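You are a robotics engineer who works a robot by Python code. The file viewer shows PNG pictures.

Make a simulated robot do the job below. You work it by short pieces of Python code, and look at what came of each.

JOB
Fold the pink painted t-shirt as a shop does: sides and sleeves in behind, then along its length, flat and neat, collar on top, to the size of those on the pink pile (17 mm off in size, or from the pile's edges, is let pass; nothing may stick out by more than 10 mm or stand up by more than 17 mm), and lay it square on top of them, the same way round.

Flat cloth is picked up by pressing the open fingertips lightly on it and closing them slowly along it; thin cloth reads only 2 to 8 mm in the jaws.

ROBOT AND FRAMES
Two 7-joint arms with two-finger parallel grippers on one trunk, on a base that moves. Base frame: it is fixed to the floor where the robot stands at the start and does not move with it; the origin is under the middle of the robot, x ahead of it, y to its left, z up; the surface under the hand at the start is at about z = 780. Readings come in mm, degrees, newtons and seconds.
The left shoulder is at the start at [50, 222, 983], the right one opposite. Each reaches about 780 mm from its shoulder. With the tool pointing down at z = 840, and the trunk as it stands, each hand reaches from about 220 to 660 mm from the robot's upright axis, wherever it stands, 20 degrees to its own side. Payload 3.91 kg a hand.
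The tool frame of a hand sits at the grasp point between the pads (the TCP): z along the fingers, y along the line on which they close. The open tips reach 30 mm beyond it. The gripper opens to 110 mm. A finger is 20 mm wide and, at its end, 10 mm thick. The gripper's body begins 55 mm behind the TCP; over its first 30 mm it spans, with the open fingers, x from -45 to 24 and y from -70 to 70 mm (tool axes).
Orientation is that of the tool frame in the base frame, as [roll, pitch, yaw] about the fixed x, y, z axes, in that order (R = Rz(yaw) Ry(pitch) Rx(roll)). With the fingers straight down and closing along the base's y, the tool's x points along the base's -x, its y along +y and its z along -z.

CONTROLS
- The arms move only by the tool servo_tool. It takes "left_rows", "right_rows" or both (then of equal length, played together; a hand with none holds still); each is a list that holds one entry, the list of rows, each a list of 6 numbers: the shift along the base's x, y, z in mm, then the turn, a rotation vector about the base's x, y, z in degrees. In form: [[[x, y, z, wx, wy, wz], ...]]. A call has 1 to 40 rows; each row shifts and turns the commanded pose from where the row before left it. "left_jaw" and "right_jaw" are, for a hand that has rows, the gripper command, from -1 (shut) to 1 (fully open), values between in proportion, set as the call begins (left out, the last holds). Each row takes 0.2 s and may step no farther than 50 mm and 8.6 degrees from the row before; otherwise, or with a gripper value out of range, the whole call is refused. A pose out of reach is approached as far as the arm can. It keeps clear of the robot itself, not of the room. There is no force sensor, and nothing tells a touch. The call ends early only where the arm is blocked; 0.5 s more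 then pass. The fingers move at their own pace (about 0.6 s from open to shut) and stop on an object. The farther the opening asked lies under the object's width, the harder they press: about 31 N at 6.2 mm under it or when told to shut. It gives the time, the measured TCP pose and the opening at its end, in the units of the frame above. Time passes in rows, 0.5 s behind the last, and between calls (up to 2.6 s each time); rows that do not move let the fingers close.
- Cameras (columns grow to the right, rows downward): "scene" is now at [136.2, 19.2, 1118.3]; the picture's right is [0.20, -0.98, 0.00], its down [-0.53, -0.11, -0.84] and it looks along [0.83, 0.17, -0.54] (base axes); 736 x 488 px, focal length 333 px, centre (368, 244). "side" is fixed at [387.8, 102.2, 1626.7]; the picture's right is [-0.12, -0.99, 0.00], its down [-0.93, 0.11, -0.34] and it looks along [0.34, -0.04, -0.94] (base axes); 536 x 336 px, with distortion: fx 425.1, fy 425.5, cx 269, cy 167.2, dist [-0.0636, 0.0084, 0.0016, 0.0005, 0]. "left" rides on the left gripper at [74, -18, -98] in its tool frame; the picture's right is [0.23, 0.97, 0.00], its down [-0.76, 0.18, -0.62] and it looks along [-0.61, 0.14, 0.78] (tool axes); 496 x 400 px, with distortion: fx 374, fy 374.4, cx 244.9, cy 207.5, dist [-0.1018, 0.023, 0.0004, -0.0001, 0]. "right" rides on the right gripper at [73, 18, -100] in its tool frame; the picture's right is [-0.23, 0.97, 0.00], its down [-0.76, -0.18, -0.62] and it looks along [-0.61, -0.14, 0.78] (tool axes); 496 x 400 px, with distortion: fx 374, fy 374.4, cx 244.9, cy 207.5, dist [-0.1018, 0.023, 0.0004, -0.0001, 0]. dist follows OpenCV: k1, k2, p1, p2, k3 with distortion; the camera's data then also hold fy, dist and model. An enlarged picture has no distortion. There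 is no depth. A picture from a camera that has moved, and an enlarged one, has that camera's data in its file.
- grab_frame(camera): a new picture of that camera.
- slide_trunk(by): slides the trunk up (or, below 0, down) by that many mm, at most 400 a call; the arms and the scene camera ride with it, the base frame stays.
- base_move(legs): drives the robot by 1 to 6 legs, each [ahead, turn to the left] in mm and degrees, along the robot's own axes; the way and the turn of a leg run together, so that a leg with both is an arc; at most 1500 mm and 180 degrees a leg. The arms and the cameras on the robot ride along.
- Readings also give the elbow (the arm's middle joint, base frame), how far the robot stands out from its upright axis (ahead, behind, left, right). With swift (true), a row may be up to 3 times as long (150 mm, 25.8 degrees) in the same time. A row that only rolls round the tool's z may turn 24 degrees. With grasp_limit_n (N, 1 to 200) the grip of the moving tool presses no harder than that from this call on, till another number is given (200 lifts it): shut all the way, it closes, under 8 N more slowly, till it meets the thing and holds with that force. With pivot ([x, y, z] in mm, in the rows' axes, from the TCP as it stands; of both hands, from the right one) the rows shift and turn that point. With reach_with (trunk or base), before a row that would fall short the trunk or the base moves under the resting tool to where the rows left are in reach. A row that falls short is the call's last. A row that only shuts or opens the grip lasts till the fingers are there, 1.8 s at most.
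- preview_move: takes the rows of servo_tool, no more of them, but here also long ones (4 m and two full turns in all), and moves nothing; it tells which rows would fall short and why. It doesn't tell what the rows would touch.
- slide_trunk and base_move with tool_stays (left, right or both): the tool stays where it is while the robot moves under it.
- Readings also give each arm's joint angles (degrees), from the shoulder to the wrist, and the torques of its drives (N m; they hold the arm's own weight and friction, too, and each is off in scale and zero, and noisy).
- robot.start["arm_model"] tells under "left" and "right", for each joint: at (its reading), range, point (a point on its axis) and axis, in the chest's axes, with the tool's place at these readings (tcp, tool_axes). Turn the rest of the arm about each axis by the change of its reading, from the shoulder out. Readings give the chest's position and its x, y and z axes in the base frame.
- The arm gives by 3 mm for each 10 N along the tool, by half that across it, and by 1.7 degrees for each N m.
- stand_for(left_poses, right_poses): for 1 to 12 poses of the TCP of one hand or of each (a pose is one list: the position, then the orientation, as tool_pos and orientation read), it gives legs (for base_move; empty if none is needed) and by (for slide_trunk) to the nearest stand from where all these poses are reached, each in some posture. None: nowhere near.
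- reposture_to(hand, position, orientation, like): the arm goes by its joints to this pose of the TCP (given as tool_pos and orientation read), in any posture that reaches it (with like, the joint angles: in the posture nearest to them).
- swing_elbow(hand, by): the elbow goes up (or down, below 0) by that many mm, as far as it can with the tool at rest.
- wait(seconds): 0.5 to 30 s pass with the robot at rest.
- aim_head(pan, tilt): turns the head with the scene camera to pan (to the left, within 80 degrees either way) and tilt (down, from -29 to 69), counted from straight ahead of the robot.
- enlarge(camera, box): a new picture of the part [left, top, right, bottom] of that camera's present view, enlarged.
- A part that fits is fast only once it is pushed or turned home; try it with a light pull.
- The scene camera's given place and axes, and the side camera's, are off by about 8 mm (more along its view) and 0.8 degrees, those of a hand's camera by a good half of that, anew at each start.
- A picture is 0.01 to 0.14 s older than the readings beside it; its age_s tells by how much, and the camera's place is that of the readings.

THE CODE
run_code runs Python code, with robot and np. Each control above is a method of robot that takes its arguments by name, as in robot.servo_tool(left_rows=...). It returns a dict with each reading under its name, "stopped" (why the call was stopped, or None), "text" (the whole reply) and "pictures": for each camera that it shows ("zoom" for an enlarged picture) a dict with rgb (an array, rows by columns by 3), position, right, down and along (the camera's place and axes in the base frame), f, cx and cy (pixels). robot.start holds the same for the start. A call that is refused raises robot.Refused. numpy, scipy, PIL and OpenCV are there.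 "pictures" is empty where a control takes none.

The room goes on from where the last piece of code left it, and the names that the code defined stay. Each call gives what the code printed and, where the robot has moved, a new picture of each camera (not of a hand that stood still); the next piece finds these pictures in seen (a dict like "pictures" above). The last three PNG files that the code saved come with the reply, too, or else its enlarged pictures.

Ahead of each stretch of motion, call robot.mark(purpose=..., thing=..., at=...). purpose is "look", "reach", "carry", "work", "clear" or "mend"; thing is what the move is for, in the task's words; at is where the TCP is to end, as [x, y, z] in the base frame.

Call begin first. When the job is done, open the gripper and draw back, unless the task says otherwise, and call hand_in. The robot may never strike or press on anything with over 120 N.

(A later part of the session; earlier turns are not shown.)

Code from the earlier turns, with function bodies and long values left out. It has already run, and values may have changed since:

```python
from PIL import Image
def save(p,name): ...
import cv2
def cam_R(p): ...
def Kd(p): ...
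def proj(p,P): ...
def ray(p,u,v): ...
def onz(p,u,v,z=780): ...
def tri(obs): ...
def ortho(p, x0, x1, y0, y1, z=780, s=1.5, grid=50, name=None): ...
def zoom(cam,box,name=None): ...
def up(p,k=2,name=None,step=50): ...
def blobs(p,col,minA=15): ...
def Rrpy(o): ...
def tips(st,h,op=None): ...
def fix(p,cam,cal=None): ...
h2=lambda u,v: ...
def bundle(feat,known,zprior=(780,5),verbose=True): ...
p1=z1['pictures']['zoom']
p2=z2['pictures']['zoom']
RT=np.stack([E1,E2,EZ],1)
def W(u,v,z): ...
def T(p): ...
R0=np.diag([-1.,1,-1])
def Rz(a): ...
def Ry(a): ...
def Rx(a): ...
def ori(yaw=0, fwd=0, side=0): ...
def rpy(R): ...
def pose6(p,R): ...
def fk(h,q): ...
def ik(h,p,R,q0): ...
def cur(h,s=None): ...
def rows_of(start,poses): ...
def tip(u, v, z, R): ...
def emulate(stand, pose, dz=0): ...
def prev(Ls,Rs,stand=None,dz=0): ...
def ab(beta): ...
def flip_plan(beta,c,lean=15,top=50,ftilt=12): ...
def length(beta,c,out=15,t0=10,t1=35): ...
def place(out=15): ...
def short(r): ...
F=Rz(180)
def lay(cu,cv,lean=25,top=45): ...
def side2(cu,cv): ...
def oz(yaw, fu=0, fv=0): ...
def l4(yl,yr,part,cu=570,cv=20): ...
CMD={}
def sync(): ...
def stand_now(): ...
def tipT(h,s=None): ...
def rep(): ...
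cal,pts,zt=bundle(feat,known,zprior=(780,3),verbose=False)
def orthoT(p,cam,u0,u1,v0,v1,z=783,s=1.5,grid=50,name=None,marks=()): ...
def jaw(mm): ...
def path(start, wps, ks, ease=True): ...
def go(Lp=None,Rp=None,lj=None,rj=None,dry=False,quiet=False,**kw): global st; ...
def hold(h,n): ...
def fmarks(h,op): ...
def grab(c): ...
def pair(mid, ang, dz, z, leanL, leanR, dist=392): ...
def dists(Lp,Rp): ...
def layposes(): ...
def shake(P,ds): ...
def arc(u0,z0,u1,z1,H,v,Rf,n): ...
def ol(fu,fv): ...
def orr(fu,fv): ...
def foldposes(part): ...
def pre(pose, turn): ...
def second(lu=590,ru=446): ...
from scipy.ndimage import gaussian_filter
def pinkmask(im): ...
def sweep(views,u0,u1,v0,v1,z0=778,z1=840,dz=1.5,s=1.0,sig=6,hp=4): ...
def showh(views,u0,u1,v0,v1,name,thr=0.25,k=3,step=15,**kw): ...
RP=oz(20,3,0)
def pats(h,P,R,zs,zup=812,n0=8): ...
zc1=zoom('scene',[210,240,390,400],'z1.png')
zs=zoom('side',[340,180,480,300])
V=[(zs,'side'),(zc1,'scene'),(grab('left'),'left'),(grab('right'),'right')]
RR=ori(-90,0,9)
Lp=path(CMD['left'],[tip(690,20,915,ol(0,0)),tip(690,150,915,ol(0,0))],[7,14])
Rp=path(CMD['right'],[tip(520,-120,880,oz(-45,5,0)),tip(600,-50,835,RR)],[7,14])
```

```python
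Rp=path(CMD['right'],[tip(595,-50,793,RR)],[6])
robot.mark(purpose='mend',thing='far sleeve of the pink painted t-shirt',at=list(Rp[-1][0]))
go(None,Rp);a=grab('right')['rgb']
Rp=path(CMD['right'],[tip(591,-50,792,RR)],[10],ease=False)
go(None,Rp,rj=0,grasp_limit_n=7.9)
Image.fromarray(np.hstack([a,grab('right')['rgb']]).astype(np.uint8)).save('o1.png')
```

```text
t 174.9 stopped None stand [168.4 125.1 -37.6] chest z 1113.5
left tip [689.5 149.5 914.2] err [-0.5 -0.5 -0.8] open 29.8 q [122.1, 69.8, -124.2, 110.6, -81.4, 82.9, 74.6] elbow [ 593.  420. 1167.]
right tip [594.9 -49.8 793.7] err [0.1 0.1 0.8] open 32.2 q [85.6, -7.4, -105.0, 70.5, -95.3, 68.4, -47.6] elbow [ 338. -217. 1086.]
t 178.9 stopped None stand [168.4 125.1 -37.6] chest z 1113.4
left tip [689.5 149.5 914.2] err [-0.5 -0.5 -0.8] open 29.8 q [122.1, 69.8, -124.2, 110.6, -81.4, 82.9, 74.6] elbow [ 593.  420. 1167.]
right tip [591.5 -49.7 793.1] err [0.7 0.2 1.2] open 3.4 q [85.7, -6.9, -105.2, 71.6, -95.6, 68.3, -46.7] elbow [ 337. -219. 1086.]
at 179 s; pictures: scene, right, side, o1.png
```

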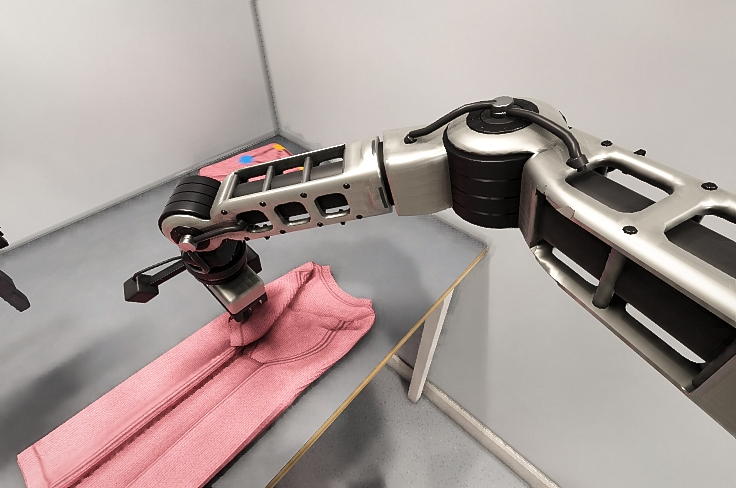

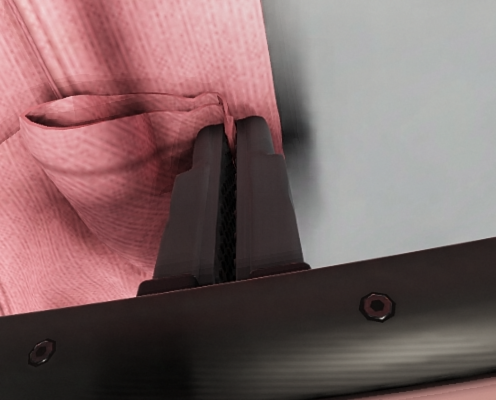

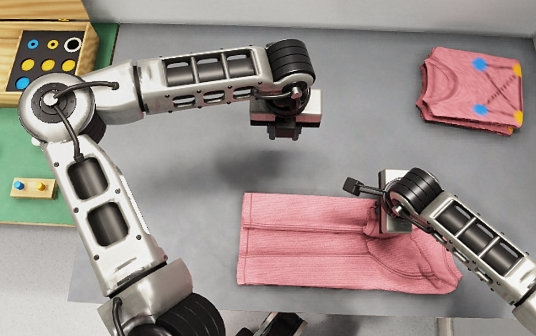

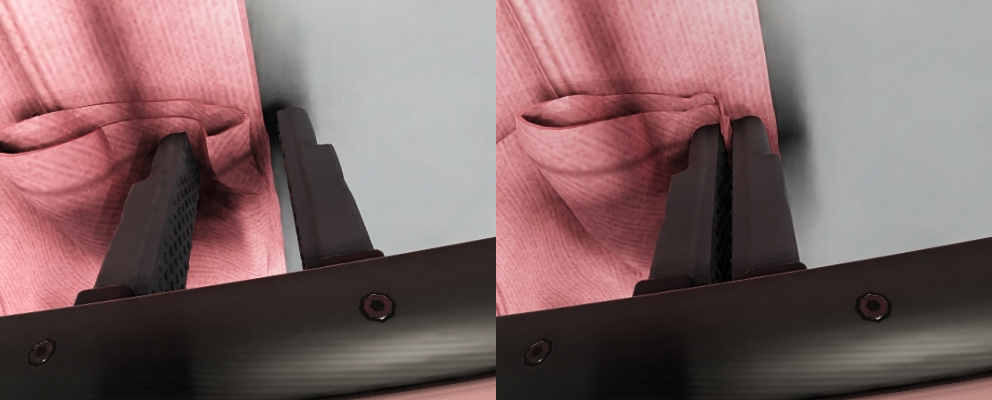

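```python
Rp=path(CMD['right'],[tip(574,-56,832,oz(-80,9,0)),tip(535,-75,856,oz(-60,10,0)),tip(492,-96,838,oz(-42,14,-3)),tip(470,-106,803,oz(-30,16,-6))],[4,9,14,19])
robot.mark(purpose='mend',thing='far sleeve of the pink painted t-shirt (spread it)',at=list(Rp[-1][0]))
go(None,Rp,rj=0,grasp_limit_n=18)
zoom('scene',[210,240,390,400],'z1.png');zoom('side',[340,180,480,300],'z2.png');
```

```text
t 183.1 stopped None stand [168.4 125.1 -37.6] chest z 1113.5
left tip [689.6 149.5 914.2] err [-0.4 -0.5 -0.8] open 29.8 q [122.1, 69.8, -124.2, 110.6, -81.4, 82.9, 74.6] elbow [ 593.  420. 1167.]
right tip [ 470.  -105.   803.8] err [-0.   0.9  0.8] open 3.1 q [94.2, 14.7, -114.1, 114.2, -114.3, 66.0, -80.4] elbow [ 269. -309. 1127.]
at 183 s; pictures: scene, right, side, z1.png, z2.png
```

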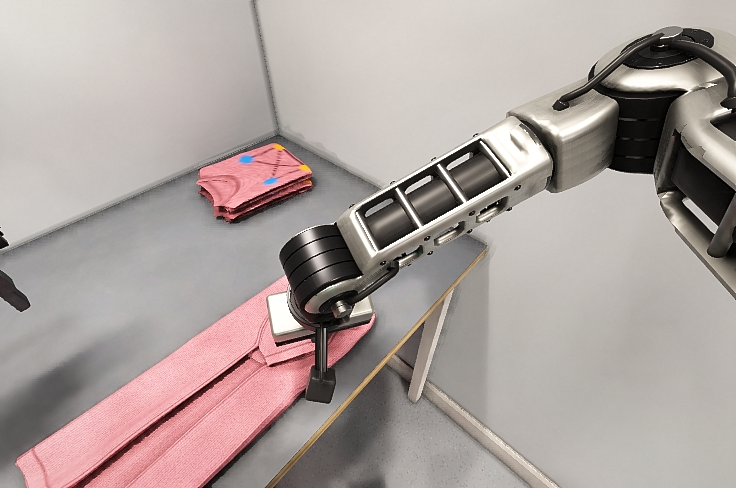

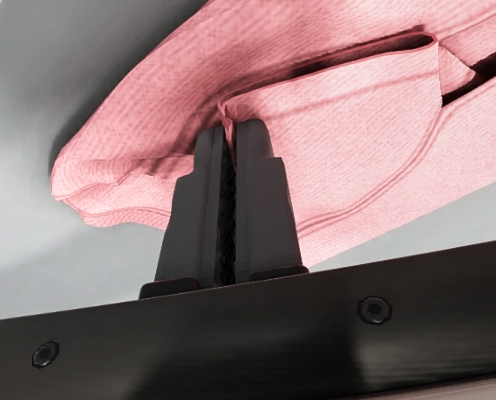

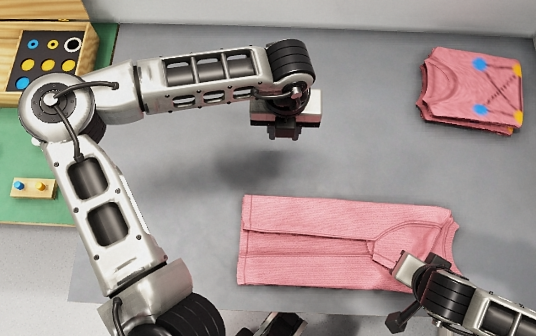

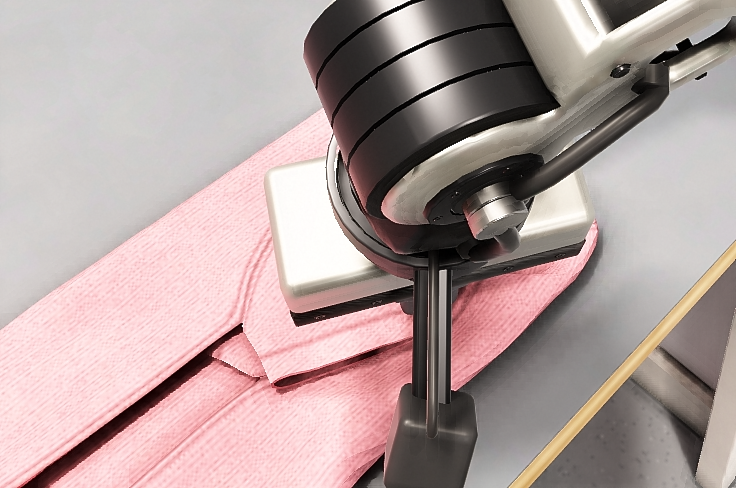

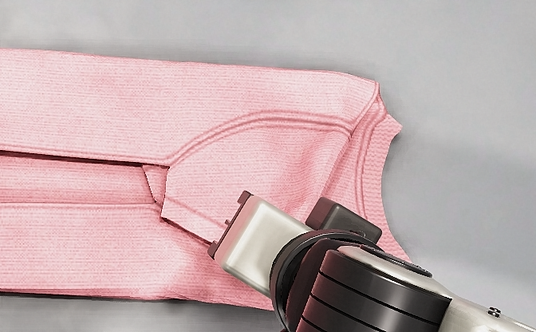

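```python
RP=oz(-30,5,0)
Rp=hold('right',2)+path(CMD['right'],[tip(460,-124,799,RP),tip(460,-124,784,RP)],[4,7],ease=False)
Rp+=[Rp[-1]]*2
Rp+=path(Rp[-1],[tip(460,-124,820,RP),tip(455,-170,900,oz(-10,4,0))],[3,8])
robot.mark(purpose='work',thing='far sleeve of the pink painted t-shirt (pat flat)',at=list(tip(460,-124,784,RP)[0]))
go(None,Rp,rj=22,grasp_limit_n=25)
zc1=zoom('scene',[210,240,390,400],'z1.png');zs=zoom('side',[340,180,480,300]);
V=[(zs,'side'),(zc1,'scene'),(grab('right'),'right')]
Z,C=showh(V,410,630,-230,20,'o1.png',k=4)
zc2=zoom('scene',[0,310,280,488],'z2.png');
```

```text
t 187.8 stopped None stand [168.4 125.1 -37.6] chest z 1114.6
left tip [689.5 149.5 914.1] err [-0.5 -0.5 -0.9] open 29.8 q [122.0, 69.8, -124.2, 110.6, -81.5, 82.7, 74.6] elbow [ 593.  420. 1168.]
right tip [ 455.4 -169.3  901.4] err [0.5 0.6 1.4] open 22.0 q [104.2, 26.5, -105.1, 107.5, -82.8, 75.1, -128.7] elbow [ 214. -339. 1177.]
at 188 s; pictures: scene, right, side, z1.png, o1.png, z2.png
```

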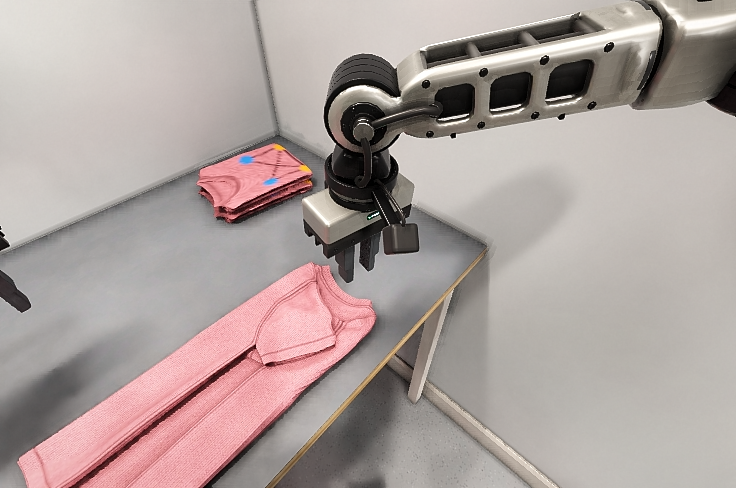

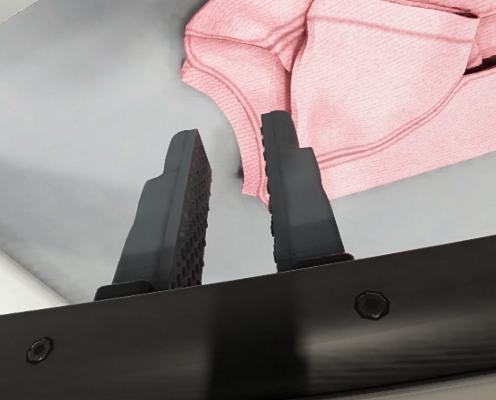

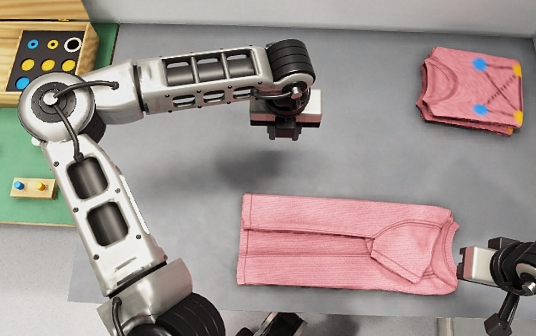

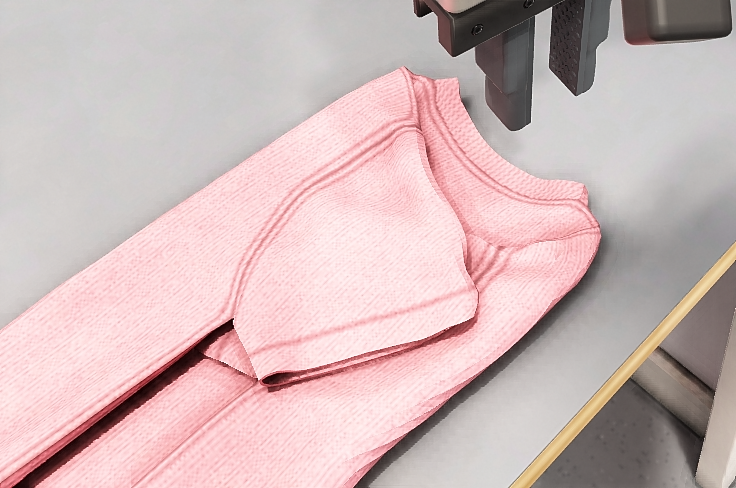

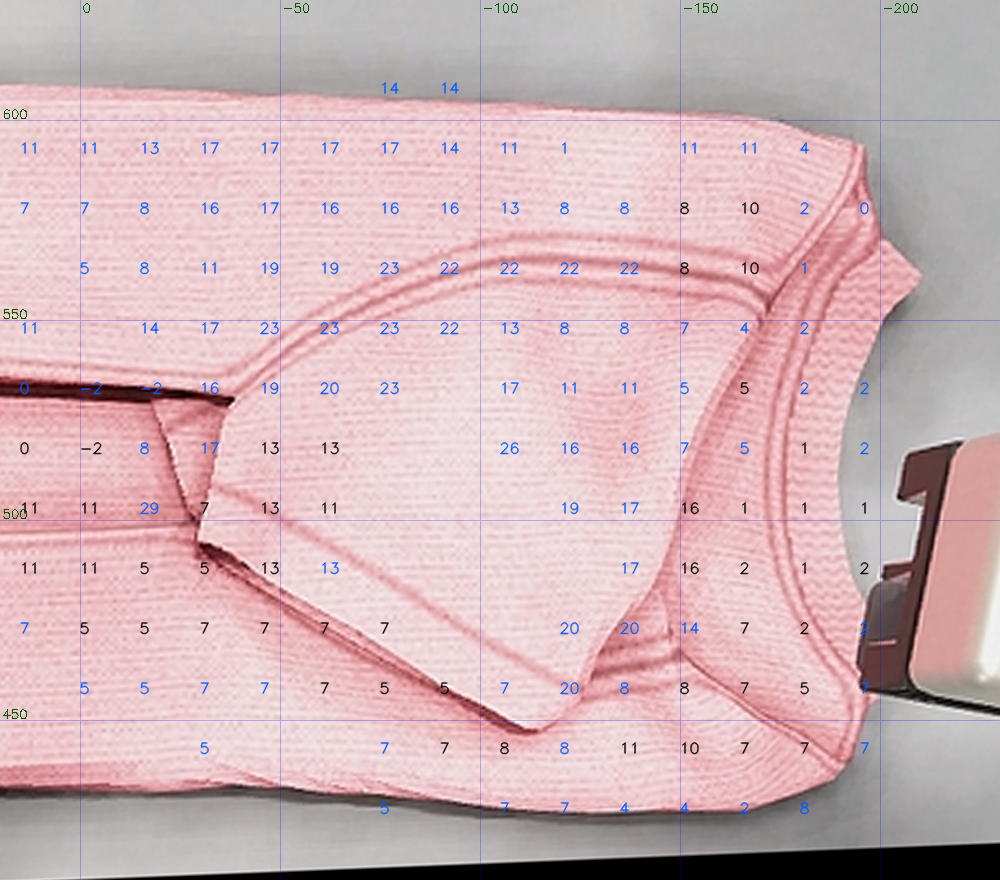

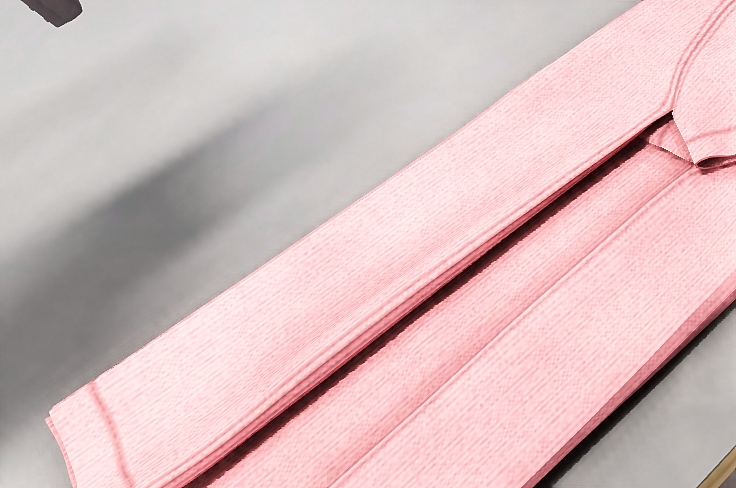

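```python
def hemfold(part,fuR=5):
    if part==0: W_=[(215,830,-6),(215,781,-6),(140,850,-3),(15,968,2)]
    else: W_=[(15,968,2),(-80,900,6),(-150,836,9),(-172,812,10)]
    return [tip(598,v,z,ol(-2,f)) for v,z,f in W_],[tip(447,v,z,orr(fuR,f)) for v,z,f in W_]
for s in [(168,125,0),(168,125,-8),(150,139,-5),(140,146,-5)]:
    Lq,Rq=hemfold(0);print('a',s,short(prev([tip(640,300,915,ol(0,0))]+Lq,[tip(500,100,900,orr(0,0))]+Rq,s)))
for s in [(168,125,-37),(168,125,-42),(150,139,-42),(140,146,-45)]:
    Lq,Rq=hemfold(1);print('b',s,short(prev(Lq,Rq,s)))
```

```text
a (168, 125, 0) OK
a (168, 125, -8) OK
a (150, 139, -5) OK
a (140, 146, -5) OK
b (168, 125, -37) OK
b (168, 125, -42) OK
b (150, 139, -42) OK
b (140, 146, -45) OK
at 188 s; pictures: scene, side
```

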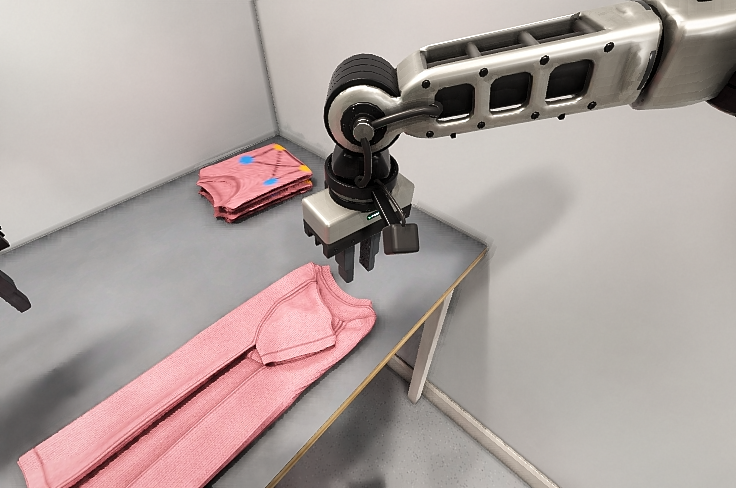

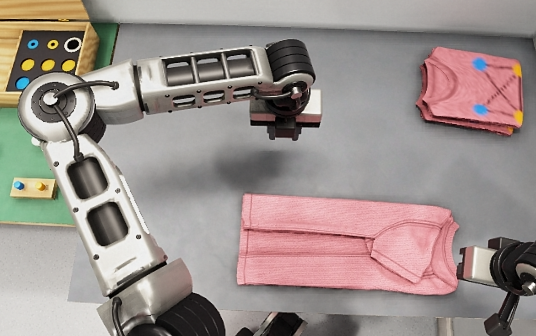

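```python
RL=ol(-2,-6);RR=orr(4,-6)
robot.mark(purpose='reach',thing='hem corners of the pink painted t-shirt',at=list(tip(448,215,825,RR)[0]))
st=robot.base_move(legs=[[0,32]]);sync()
Lp=path(CMD['left'],[tip(612,290,890,oz(192,0,-2)),tip(598,216,825,RL)],[7,14]);Rp=path(CMD['right'],[tip(480,140,880,oz(8,4,-3)),tip(448,216,825,RR)],[7,14])
if go(Lp,Rp,dry=True):
    go(Lp,Rp,lj=42,rj=42)
    a=orthoT(grab('left'),'left',530,650,150,270,z=788,s=4,grid=20,marks=fmarks('left',42))
    b=orthoT(grab('right'),'right',390,510,150,270,z=788,s=4,grid=20,marks=fmarks('right',42))
    Image.fromarray(np.vstack([a,b])).save('o2.png')
```

```text
left 14 max step 22.4 3.8
right 14 max step 24.5 2.7
preview: OK
t 193.3 stopped None stand [165.1 123.3  -5.6] chest z 1115.3
left tip [598.2 216.2 825.1] err [0.2 0.2 0.1] open 41.9 q [101.2, 37.8, -118.1, 105.3, -82.2, 62.5, 68.5] elbow [ 497.  483. 1154.]
right tip [448.6 216.2 824.9] err [ 0.5  0.2 -0.1] open 42.2 q [98.1, -17.1, -108.9, 95.8, -86.6, 74.9, -74.4] elbow [ 482.  -25. 1148.]
at 193 s; pictures: scene, right, left, side, o2.png
```

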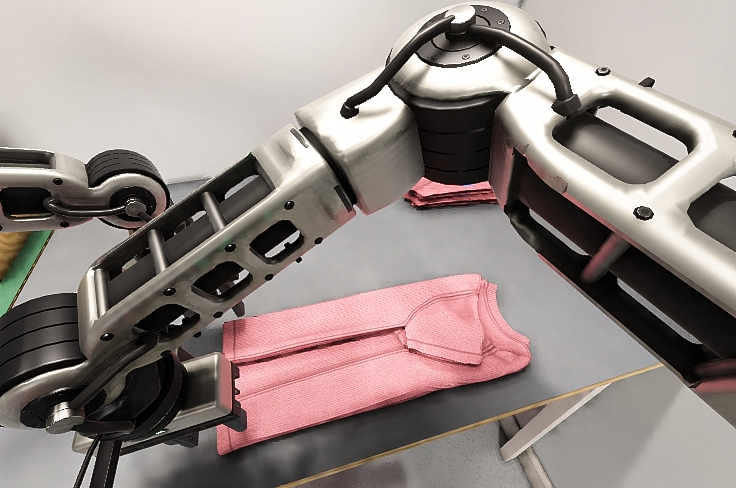

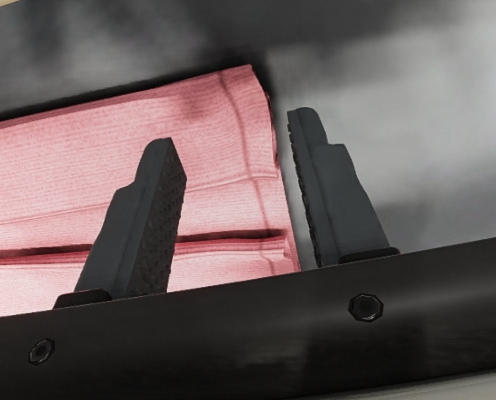

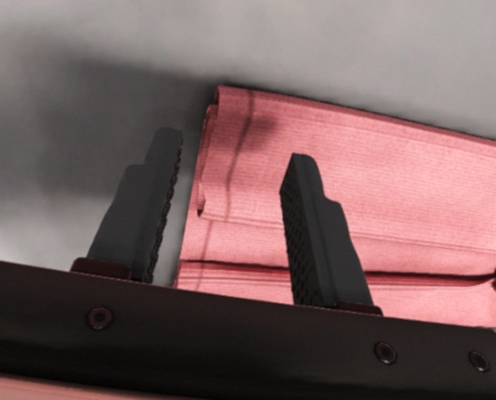

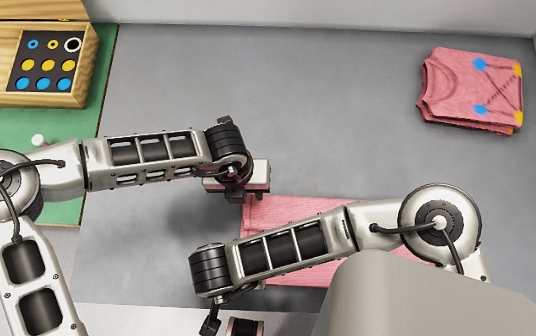

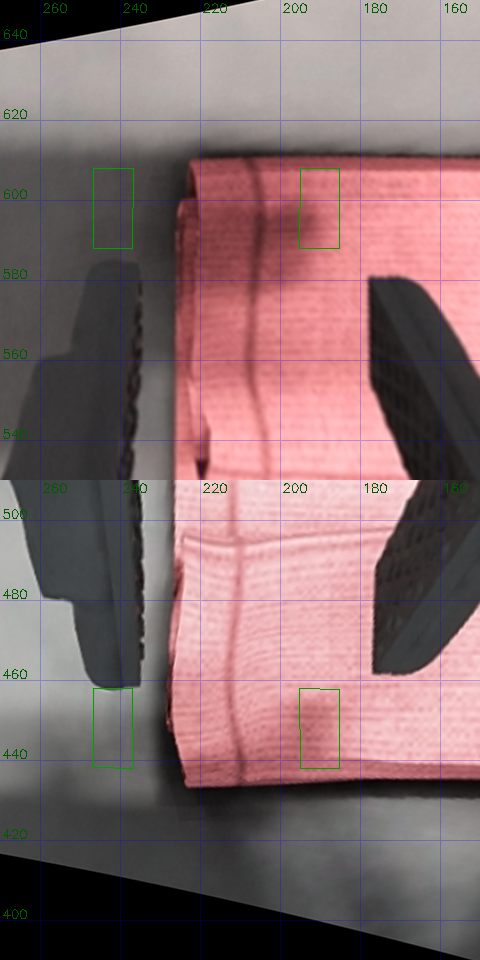

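```python
Lp=path(CMD['left'],[tip(596,215.5,780.8,RL)],[7]);Rp=path(CMD['right'],[tip(449,216.5,781,RR)],[7])
robot.mark(purpose='reach',thing='hem corners of the pink painted t-shirt',at=list(Rp[-1][0]))
go(Lp,Rp)
Lp=path(CMD['left'],[tip(596,198,782.3,RL)],[13],ease=False);Rp=path(CMD['right'],[tip(449,199,782.5,RR)],[13],ease=False)
go(Lp,Rp,lj=0,rj=0,grasp_limit_n=7.9)
```

```text
t 195.2 stopped None stand [165.1 123.3  -5.6] chest z 1112.8
left tip [595.8 216.1 783.7] err [-0.2  0.5  2.9] open 41.9 q [97.5, 35.9, -121.4, 103.4, -85.7, 57.6, 69.5] elbow [ 504.  474. 1135.]
right tip [449.1 217.2 783.5] err [-0.1  0.4  2.5] open 41.9 q [91.5, -17.7, -112.2, 93.2, -92.5, 73.9, -74.1] elbow [ 483.  -23. 1112.]
t 198.0 stopped None stand [165.2 123.3  -5.6] chest z 1112.6
left tip [595.8 199.1 783.8] err [-0.1  1.2  1.5] open 4.7 q [96.8, 33.3, -120.3, 102.2, -85.2, 57.7, 70.8] elbow [ 510.  462. 1133.]
right tip [449.2 201.  783.7] err [0.1 1.9 1.2] open 4.7 q [92.2, -14.9, -112.6, 96.8, -93.1, 73.3, -73.2] elbow [ 487.  -37. 1116.]
at 198 s; pictures: scene, right, left, side
```

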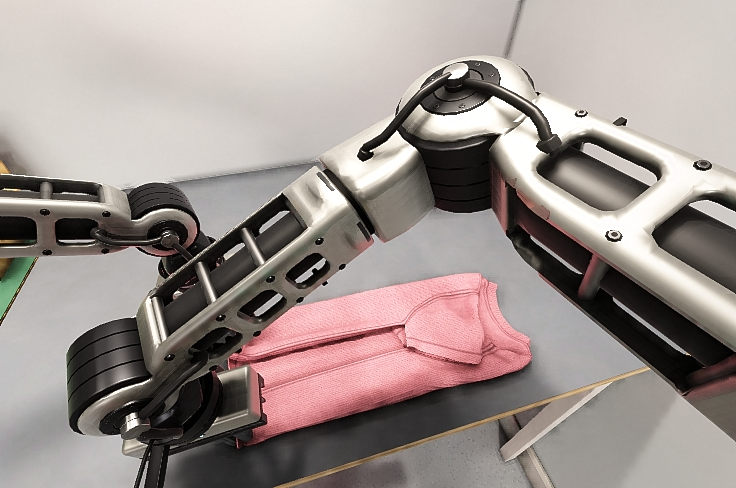

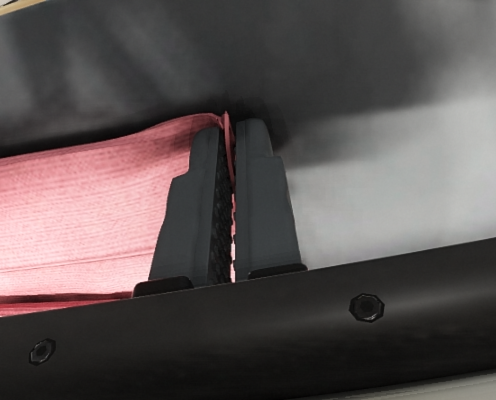

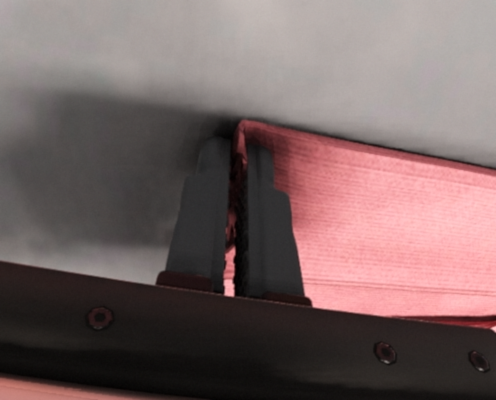

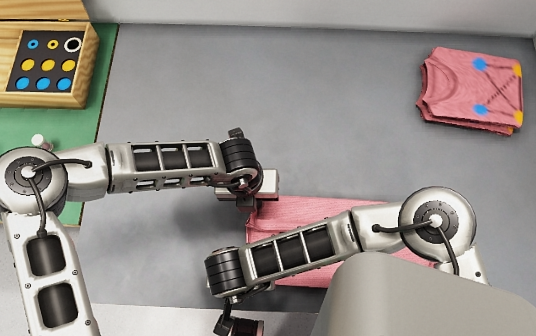

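```python
W_=[(188,812,-5),(120,885,-2),(20,962,2)];ks=[4,11,20]
Lp=path(CMD['left'],[tip(596,v,z,ol(-2,f)) for v,z,f in W_],ks);Rp=path(CMD['right'],[tip(447,v+1,z,orr(4,f)) for v,z,f in W_],ks)
robot.mark(purpose='work',thing='hem half of the pink painted t-shirt (fold along its length)',at=list(Rp[-1][0]))
go(Lp,Rp,lj=0,rj=0,grasp_limit_n=22);print(st['stands out'])
```

```text
t 202.5 stopped None stand [165.1 123.3  -5.6] chest z 1114.3
left tip [595.4  20.2 962. ] err [-0.7  0.1  0. ] open 3.7 q [110.2, -1.2, -104.5, 73.6, -64.9, 84.7, 76.1] elbow [ 516.  286. 1212.]
right tip [447.1  21.8 961.9] err [ 0.2  0.8 -0.1] open 3.7 q [110.4, 33.4, -93.6, 132.6, -76.1, 82.4, -87.4] elbow [ 424. -274. 1204.]
[540.0, 290.0, 290.0, 430.0]
at 202 s; pictures: scene, right, left, side
```

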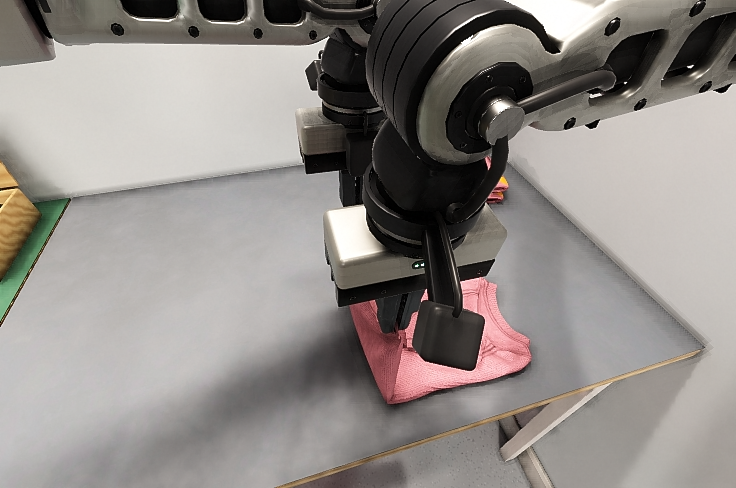

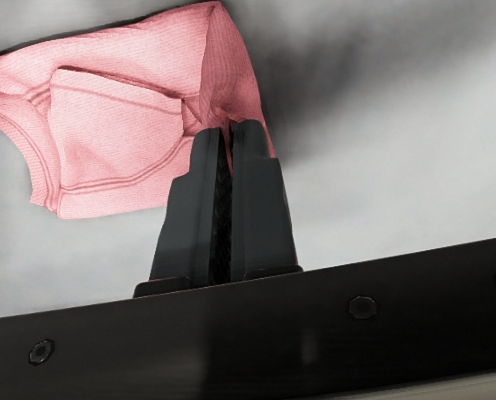

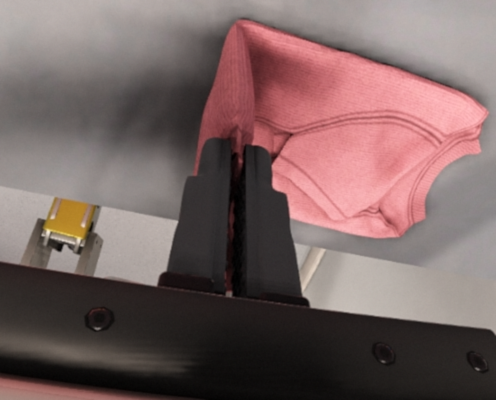

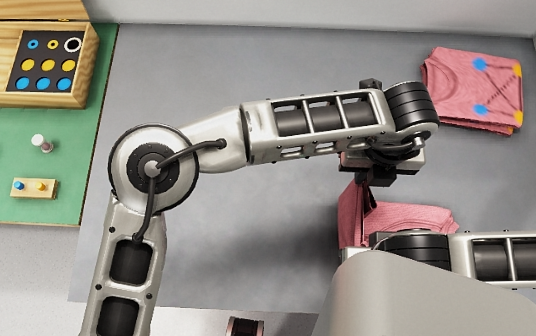

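```python
st=robot.base_move(legs=[[0,-33]],tool_stays='both');rep();sync();print(st['stands out'])
orthoT(grab('scene'),'scene',400,650,-250,80,z=786,s=2.5,grid=20,name='o1.png');
```

```text
t 208.3 stopped None stand [168.9 125.2 -38.1] chest z 1114.4
left tip [596.7  24.  961.8] err [ 0.7  4.  -0.2] open 3.7 q [121.6, 45.0, -116.1, 110.6, -68.1, 82.0, 96.8] elbow [ 620.  302. 1224.]
right tip [448.   23.4 961.3] err [ 1.   2.5 -0.7] open 3.7 q [107.1, -0.3, -90.5, 106.6, -76.7, 81.5, -112.2] elbow [ 307. -242. 1202.]
[480.0, 290.0, 490.0, 290.0]
at 208 s; pictures: scene, left, side, o1.png
```

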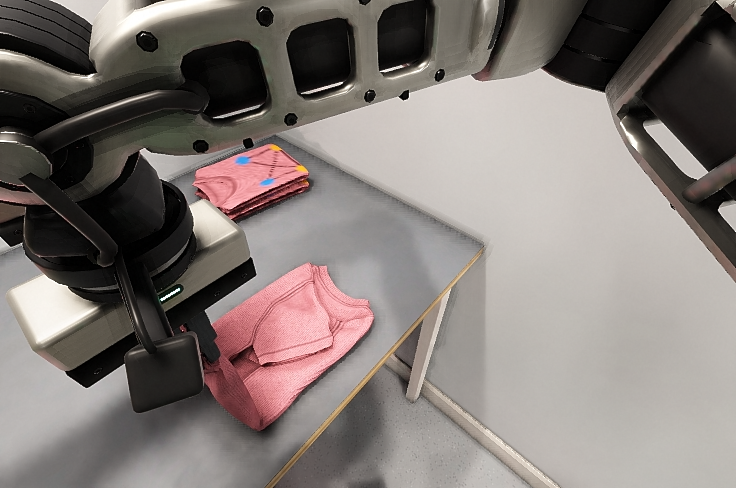

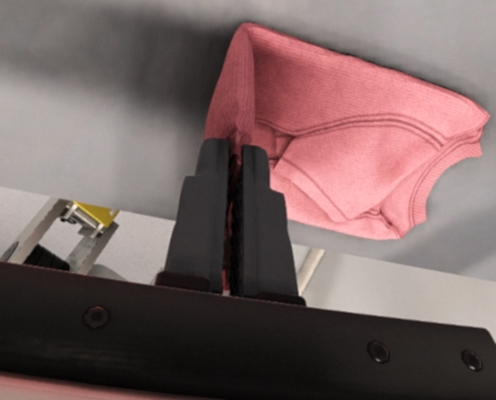

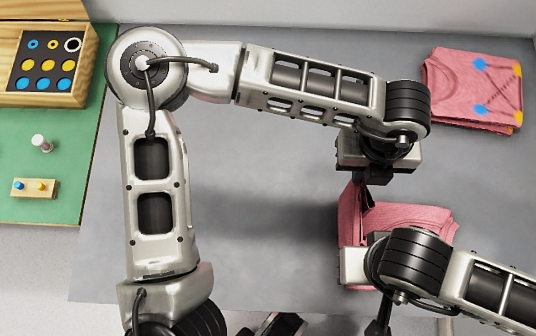

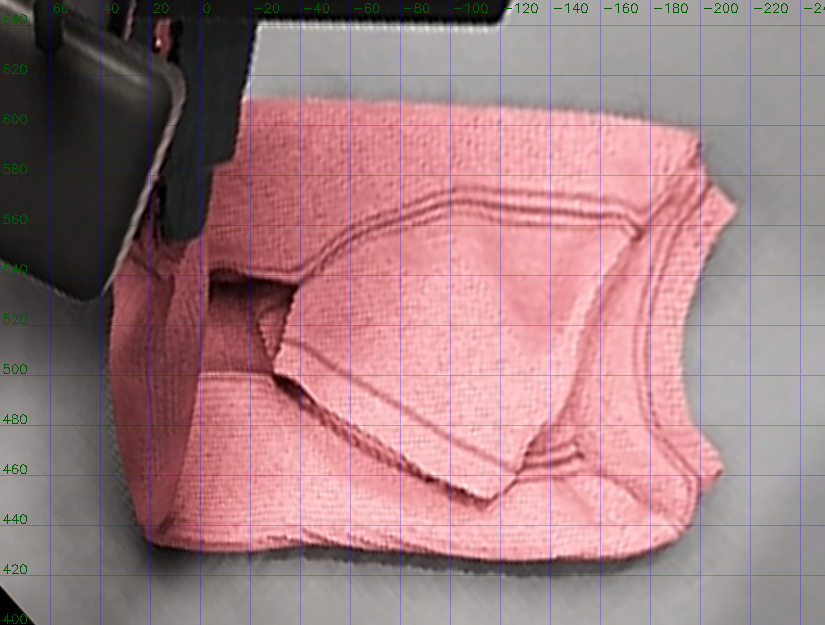

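```python
W_=[(-62,942,5,-2),(-132,885,8,-5),(-160,835,10,-6),(-168,808,10,-7)];ks=[7,14,18,22]
Lp=path(CMD['left'],[tip(596+d,v,z,ol(-2,f)) for v,z,f,d in W_],ks);Rp=path(CMD['right'],[tip(448+d,v,z,orr(4,f)) for v,z,f,d in W_],ks)
robot.mark(purpose='work',thing='hem half of the pink painted t-shirt (fold along its length)',at=list(Rp[-1][0]))
go(Lp,Rp);print(st['stands out'])
zs=zoom('side',[325,180,480,310],'z2.png');orthoT(zs,'side',400,650,-250,60,z=795,s=2.5,grid=20,name='o1.png');
zoom('scene',[180,230,420,440],'z1.png');
```

```text
t 213.1 stopped None stand [168.9 125.2 -38.1] chest z 1111.3
left tip [ 588.9 -167.9  807.8] err [-0.1  0.1 -0.2] open 3.7 q [92.5, -0.5, -117.2, 52.9, -69.1, 80.3, 87.1] elbow [ 566.   66. 1115.]
right tip [ 441.4 -168.   807.4] err [ 0.5  0.1 -0.6] open 3.4 q [87.2, 31.7, -103.3, 105.3, -90.4, 67.7, -145.3] elbow [ 191. -356. 1094.]
[600.0, 290.0, 290.0, 420.0]
at 213 s; pictures: scene, right, left, side, z2.png, o1.png, z1.png
```

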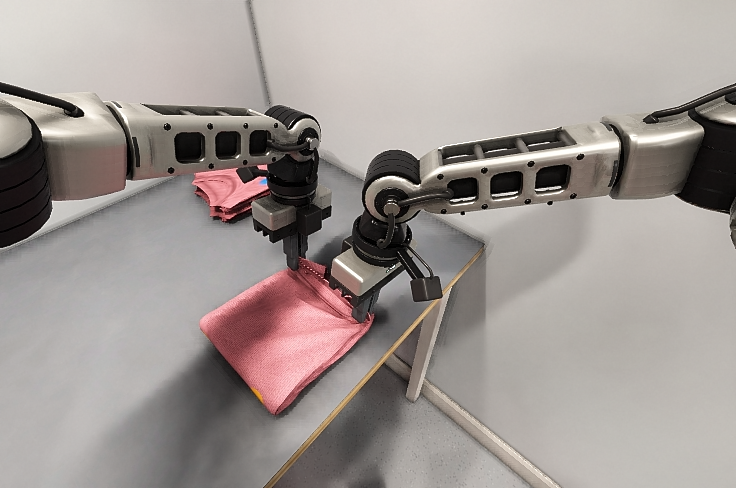

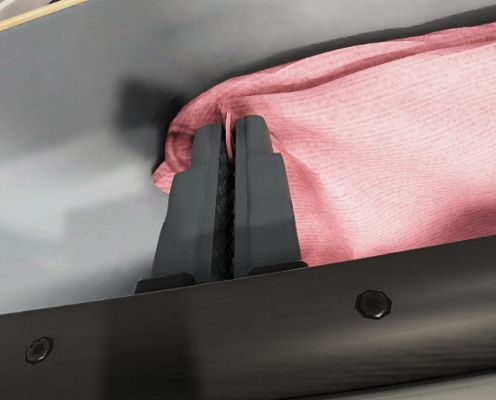

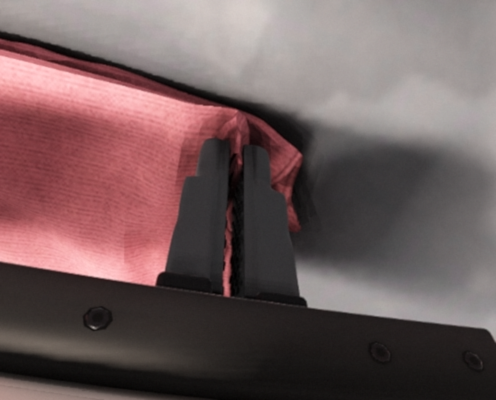

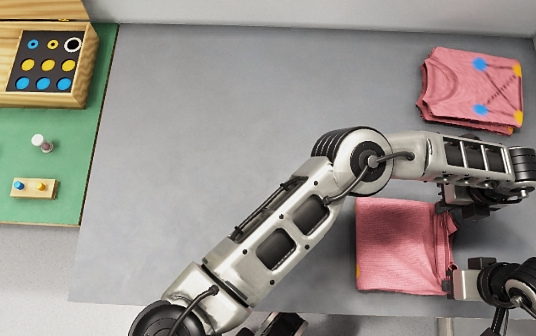

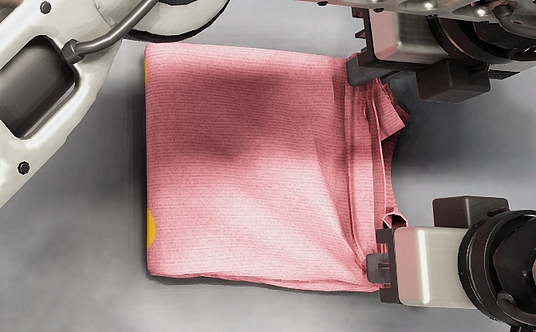

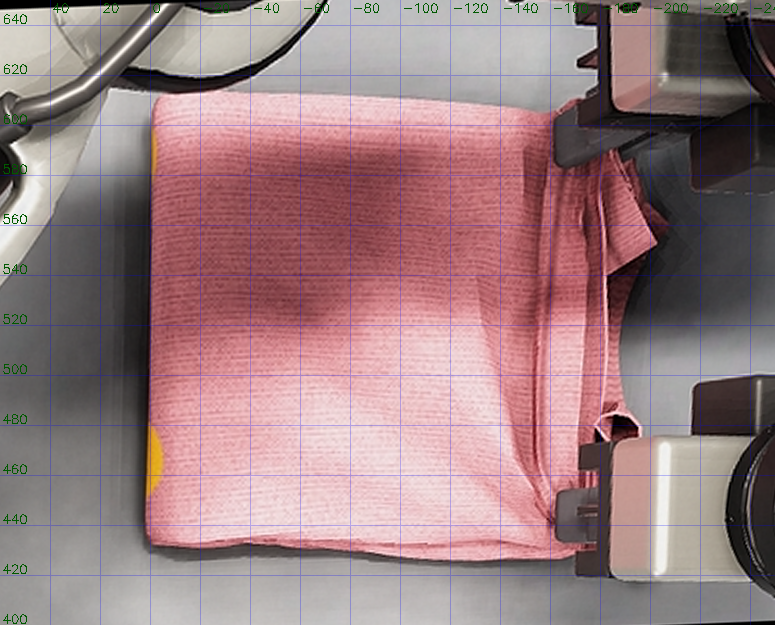

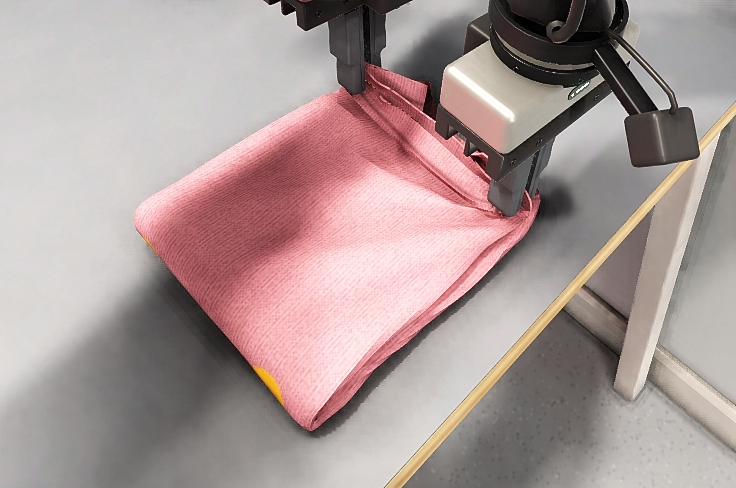

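```python
PA=-7.0   # the pile's turn in the table frame
pa=np.array([np.cos(np.radians(PA)),np.sin(np.radians(PA))]);pb=np.array([-pa[1],pa[0]])
for n in ('P_colfar','P_colnear','P_shnear','P_shfar','P_bluenear','P_bluefar','Q_colnear','Q_colfar'):
    q=T(pts[n]);print(n,(q[:2]@pa).round(1),(q[:2]@pb).round(1),q[2].round(1))
P1=fix(p1,'side');P2=fix(p2,'scene')
for n,a,b in [('foldnear',(462,268),(680,325)),('foldfar',(461,85),(575,158)),('Qfoldnear',(437,288),(632,372))]:
    q=T(tri([(P1,*a),(P2,*b)])[0]);print(n,(q[:2]@pa).round(1),(q[:2]@pb).round(1),q[2].round(1))
def PP(a,b): return a*pa+b*pb
def otool(h,tilt,lean,yaw=0):
    # fingers point to the fold end by tilt, away from the robot by lean (about the closing axis), yaw about the vertical
    return RT@Rz(PA+yaw)@Rx(-tilt)@Ry(-lean)@R0@(F if h=='left' else np.eye(3))
def layplan(leanL,leanR,t0=55,t1=40,yawL=0,yawR=0):
    W_=[(-160,1030,45),(-275,1015,t0),(-250,985,t0),(-170,905,48),(-92,835,t1)]
    return [tip(*PP(968,b),z,otool('left',t,leanL,yawL)) for b,z,t in W_],[tip(*PP(828,b),z,otool('right',t,leanR,yawR)) for b,z,t in W_]
Lq,Rq=layplan(12,18)
print([T(p).round() for p,R in Lq],[T(p).round() for p,R in Rq])
r=robot.stand_for(left_poses=[pose6(*p) for p in Lq[1:]],right_poses=[pose6(*p) for p in Rq[1:]]);print(r['text'])
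def after(legs):
    s=stand_now().copy()
    for d,a in legs or []:
        m=np.radians(s[2]+a/2);c=d*np.sinc(np.radians(a)/2/np.pi);s+=[c*np.cos(m),c*np.sin(m),a]
    return s
print(after(r['legs']))
```

```text
P_colfar 946.1 -50.7 809.5
P_colnear 847.8 -49.3 808.5
P_shnear 808.7 -74.3 814.4
P_shfar 986.4 -77.0 814.0
P_bluenear 837.6 -172.2 818.3
P_bluefar 954.2 -173.4 816.1
Q_colnear 845.7 -40.8 788.0
Q_colfar 946.6 -47.2 787.1
foldnear 812.2 -261.2 814.4
foldfar 982.1 -265.5 815.8
Qfoldnear 803.1 -252.7 793.6
[array([ 938., -255., 1051.]), array([ 924., -366., 1032.]), array([ 927., -341., 1002.]), array([ 937., -264.,  925.]), array([ 946., -190.,  857.])] [array([ 796., -239., 1050.]), array([ 782., -350., 1031.]), array([ 785., -325., 1001.]), array([ 794., -247.,  924.]), array([ 804., -173.,  857.])]
legs: None
by: None
[168.85381796 125.20718095 -38.1       ]
at 213 s; pictures: scene, side
```

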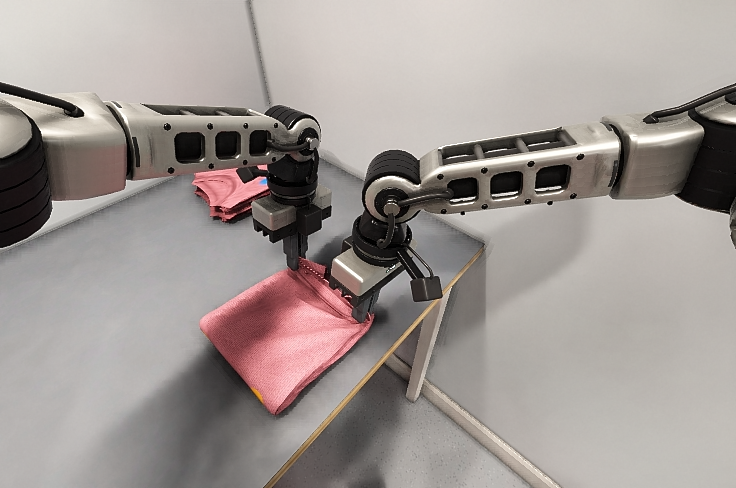

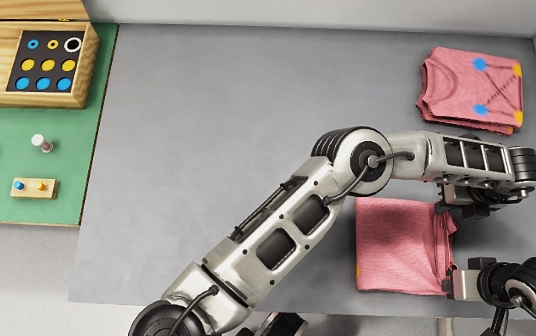

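```python
for lL,lR in [(20,25),(25,30),(30,35)]:
    Lq,Rq=layplan(lL,lR)
    r=robot.stand_for(left_poses=[pose6(*p) for p in Lq[1:]],right_poses=[pose6(*p) for p in Rq[1:]]);print(lL,lR,r['legs'],r['by'],after(r['legs']).round())
def reach_margin(stand,Lq,Rq,zc=1113):
    out=[]
    for h,Q,sy in(('left',Lq,222),('right',Rq,-222)):
        c,s_=np.cos(np.radians(stand[2])),np.sin(np.radians(stand[2]))
        S=np.array([stand[0]+50*c-sy*s_,stand[1]+50*s_+sy*c,zc])
        out.append([int(np.linalg.norm(T(p-R[:,2]*190)-S)) for p,R in Q])
    return out
for stand in [(275,0,-36),(275,-20,-35),(280,-40,-35),(270,20,-42)]:
    for lL,lR in [(12,18),(18,24)]:
        Lq,Rq=layplan(lL,lR);print(stand,lL,lR,reach_margin(stand,Lq,Rq),short(prev(Lq,Rq,stand)))
```

```text
20 25 None None [169. 125. -38.]
25 30 None None [169. 125. -38.]
30 35 None None [169. 125. -38.]
(275, 0, -36) 12 18 [[545, 583, 569, 545, 534], [581, 557, 561, 580, 607]] right hand would fall short: row 1, 2, 4, 5 (row 1: joint 2 at its end (1 is at the shoulder); short by 31.0 mm and 5.0 degrees
(275, 0, -36) 18 24 [[526, 566, 553, 527, 515], [558, 534, 538, 559, 587]] right hand would fall short: row 1, 4, 5 (row 1: joint 2 at its end (1 is at the shoulder); short by 7.0 mm and 1.0 degrees
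(275, -20, -35) 12 18 [[539, 574, 562, 539, 529], [581, 554, 559, 581, 610]] right hand would fall short: row 1, 2, 4, 5 (row 1: joint 2 at its end (1 is at the shoulder); short by 33.0 mm and 6.0 degrees
(275, -20, -35) 18 24 [[519, 557, 544, 521, 511], [559, 532, 537, 559, 590]] right hand would fall short: row 1, 4, 5 (row 1: joint 2 at its end (1 is at the shoulder); short by 12.0 mm and 2.0 degrees
(280, -40, -35) 12 18 [[525, 558, 546, 525, 518], [581, 551, 556, 581, 611]] right hand would fall short: row 1, 2, 4, 5 (row 1: joint 2 at its end (1 is at the shoulder); short by 41.0 mm and 7.0 degrees
(280, -40, -35) 18 24 [[506, 541, 529, 507, 499], [558, 528, 534, 559, 591]] right hand would fall short: row 1, 4, 5 (row 1: joint 2 at its end (1 is at the shoulder); short by 19.0 mm and 3.0 degrees
(270, 20, -42) 12 18 [[537, 576, 562, 537, 526], [602, 583, 586, 602, 625]] right hand would fall short: row 1, 2, 3, 4, 5 (row 1: joint 2 at its end (1 is at the shoulder); short by 62.0 mm and 10.0 degrees
(270, 20, -42) 18 24 [[518, 560, 546, 520, 507], [579, 561, 564, 580, 605]] right hand would fall short: row 1, 2, 4, 5 (row 1: joint 2 at its end (1 is at the shoulder); short by 40.0 mm and 7.0 degrees
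at 213 s; pictures: scene, side
```

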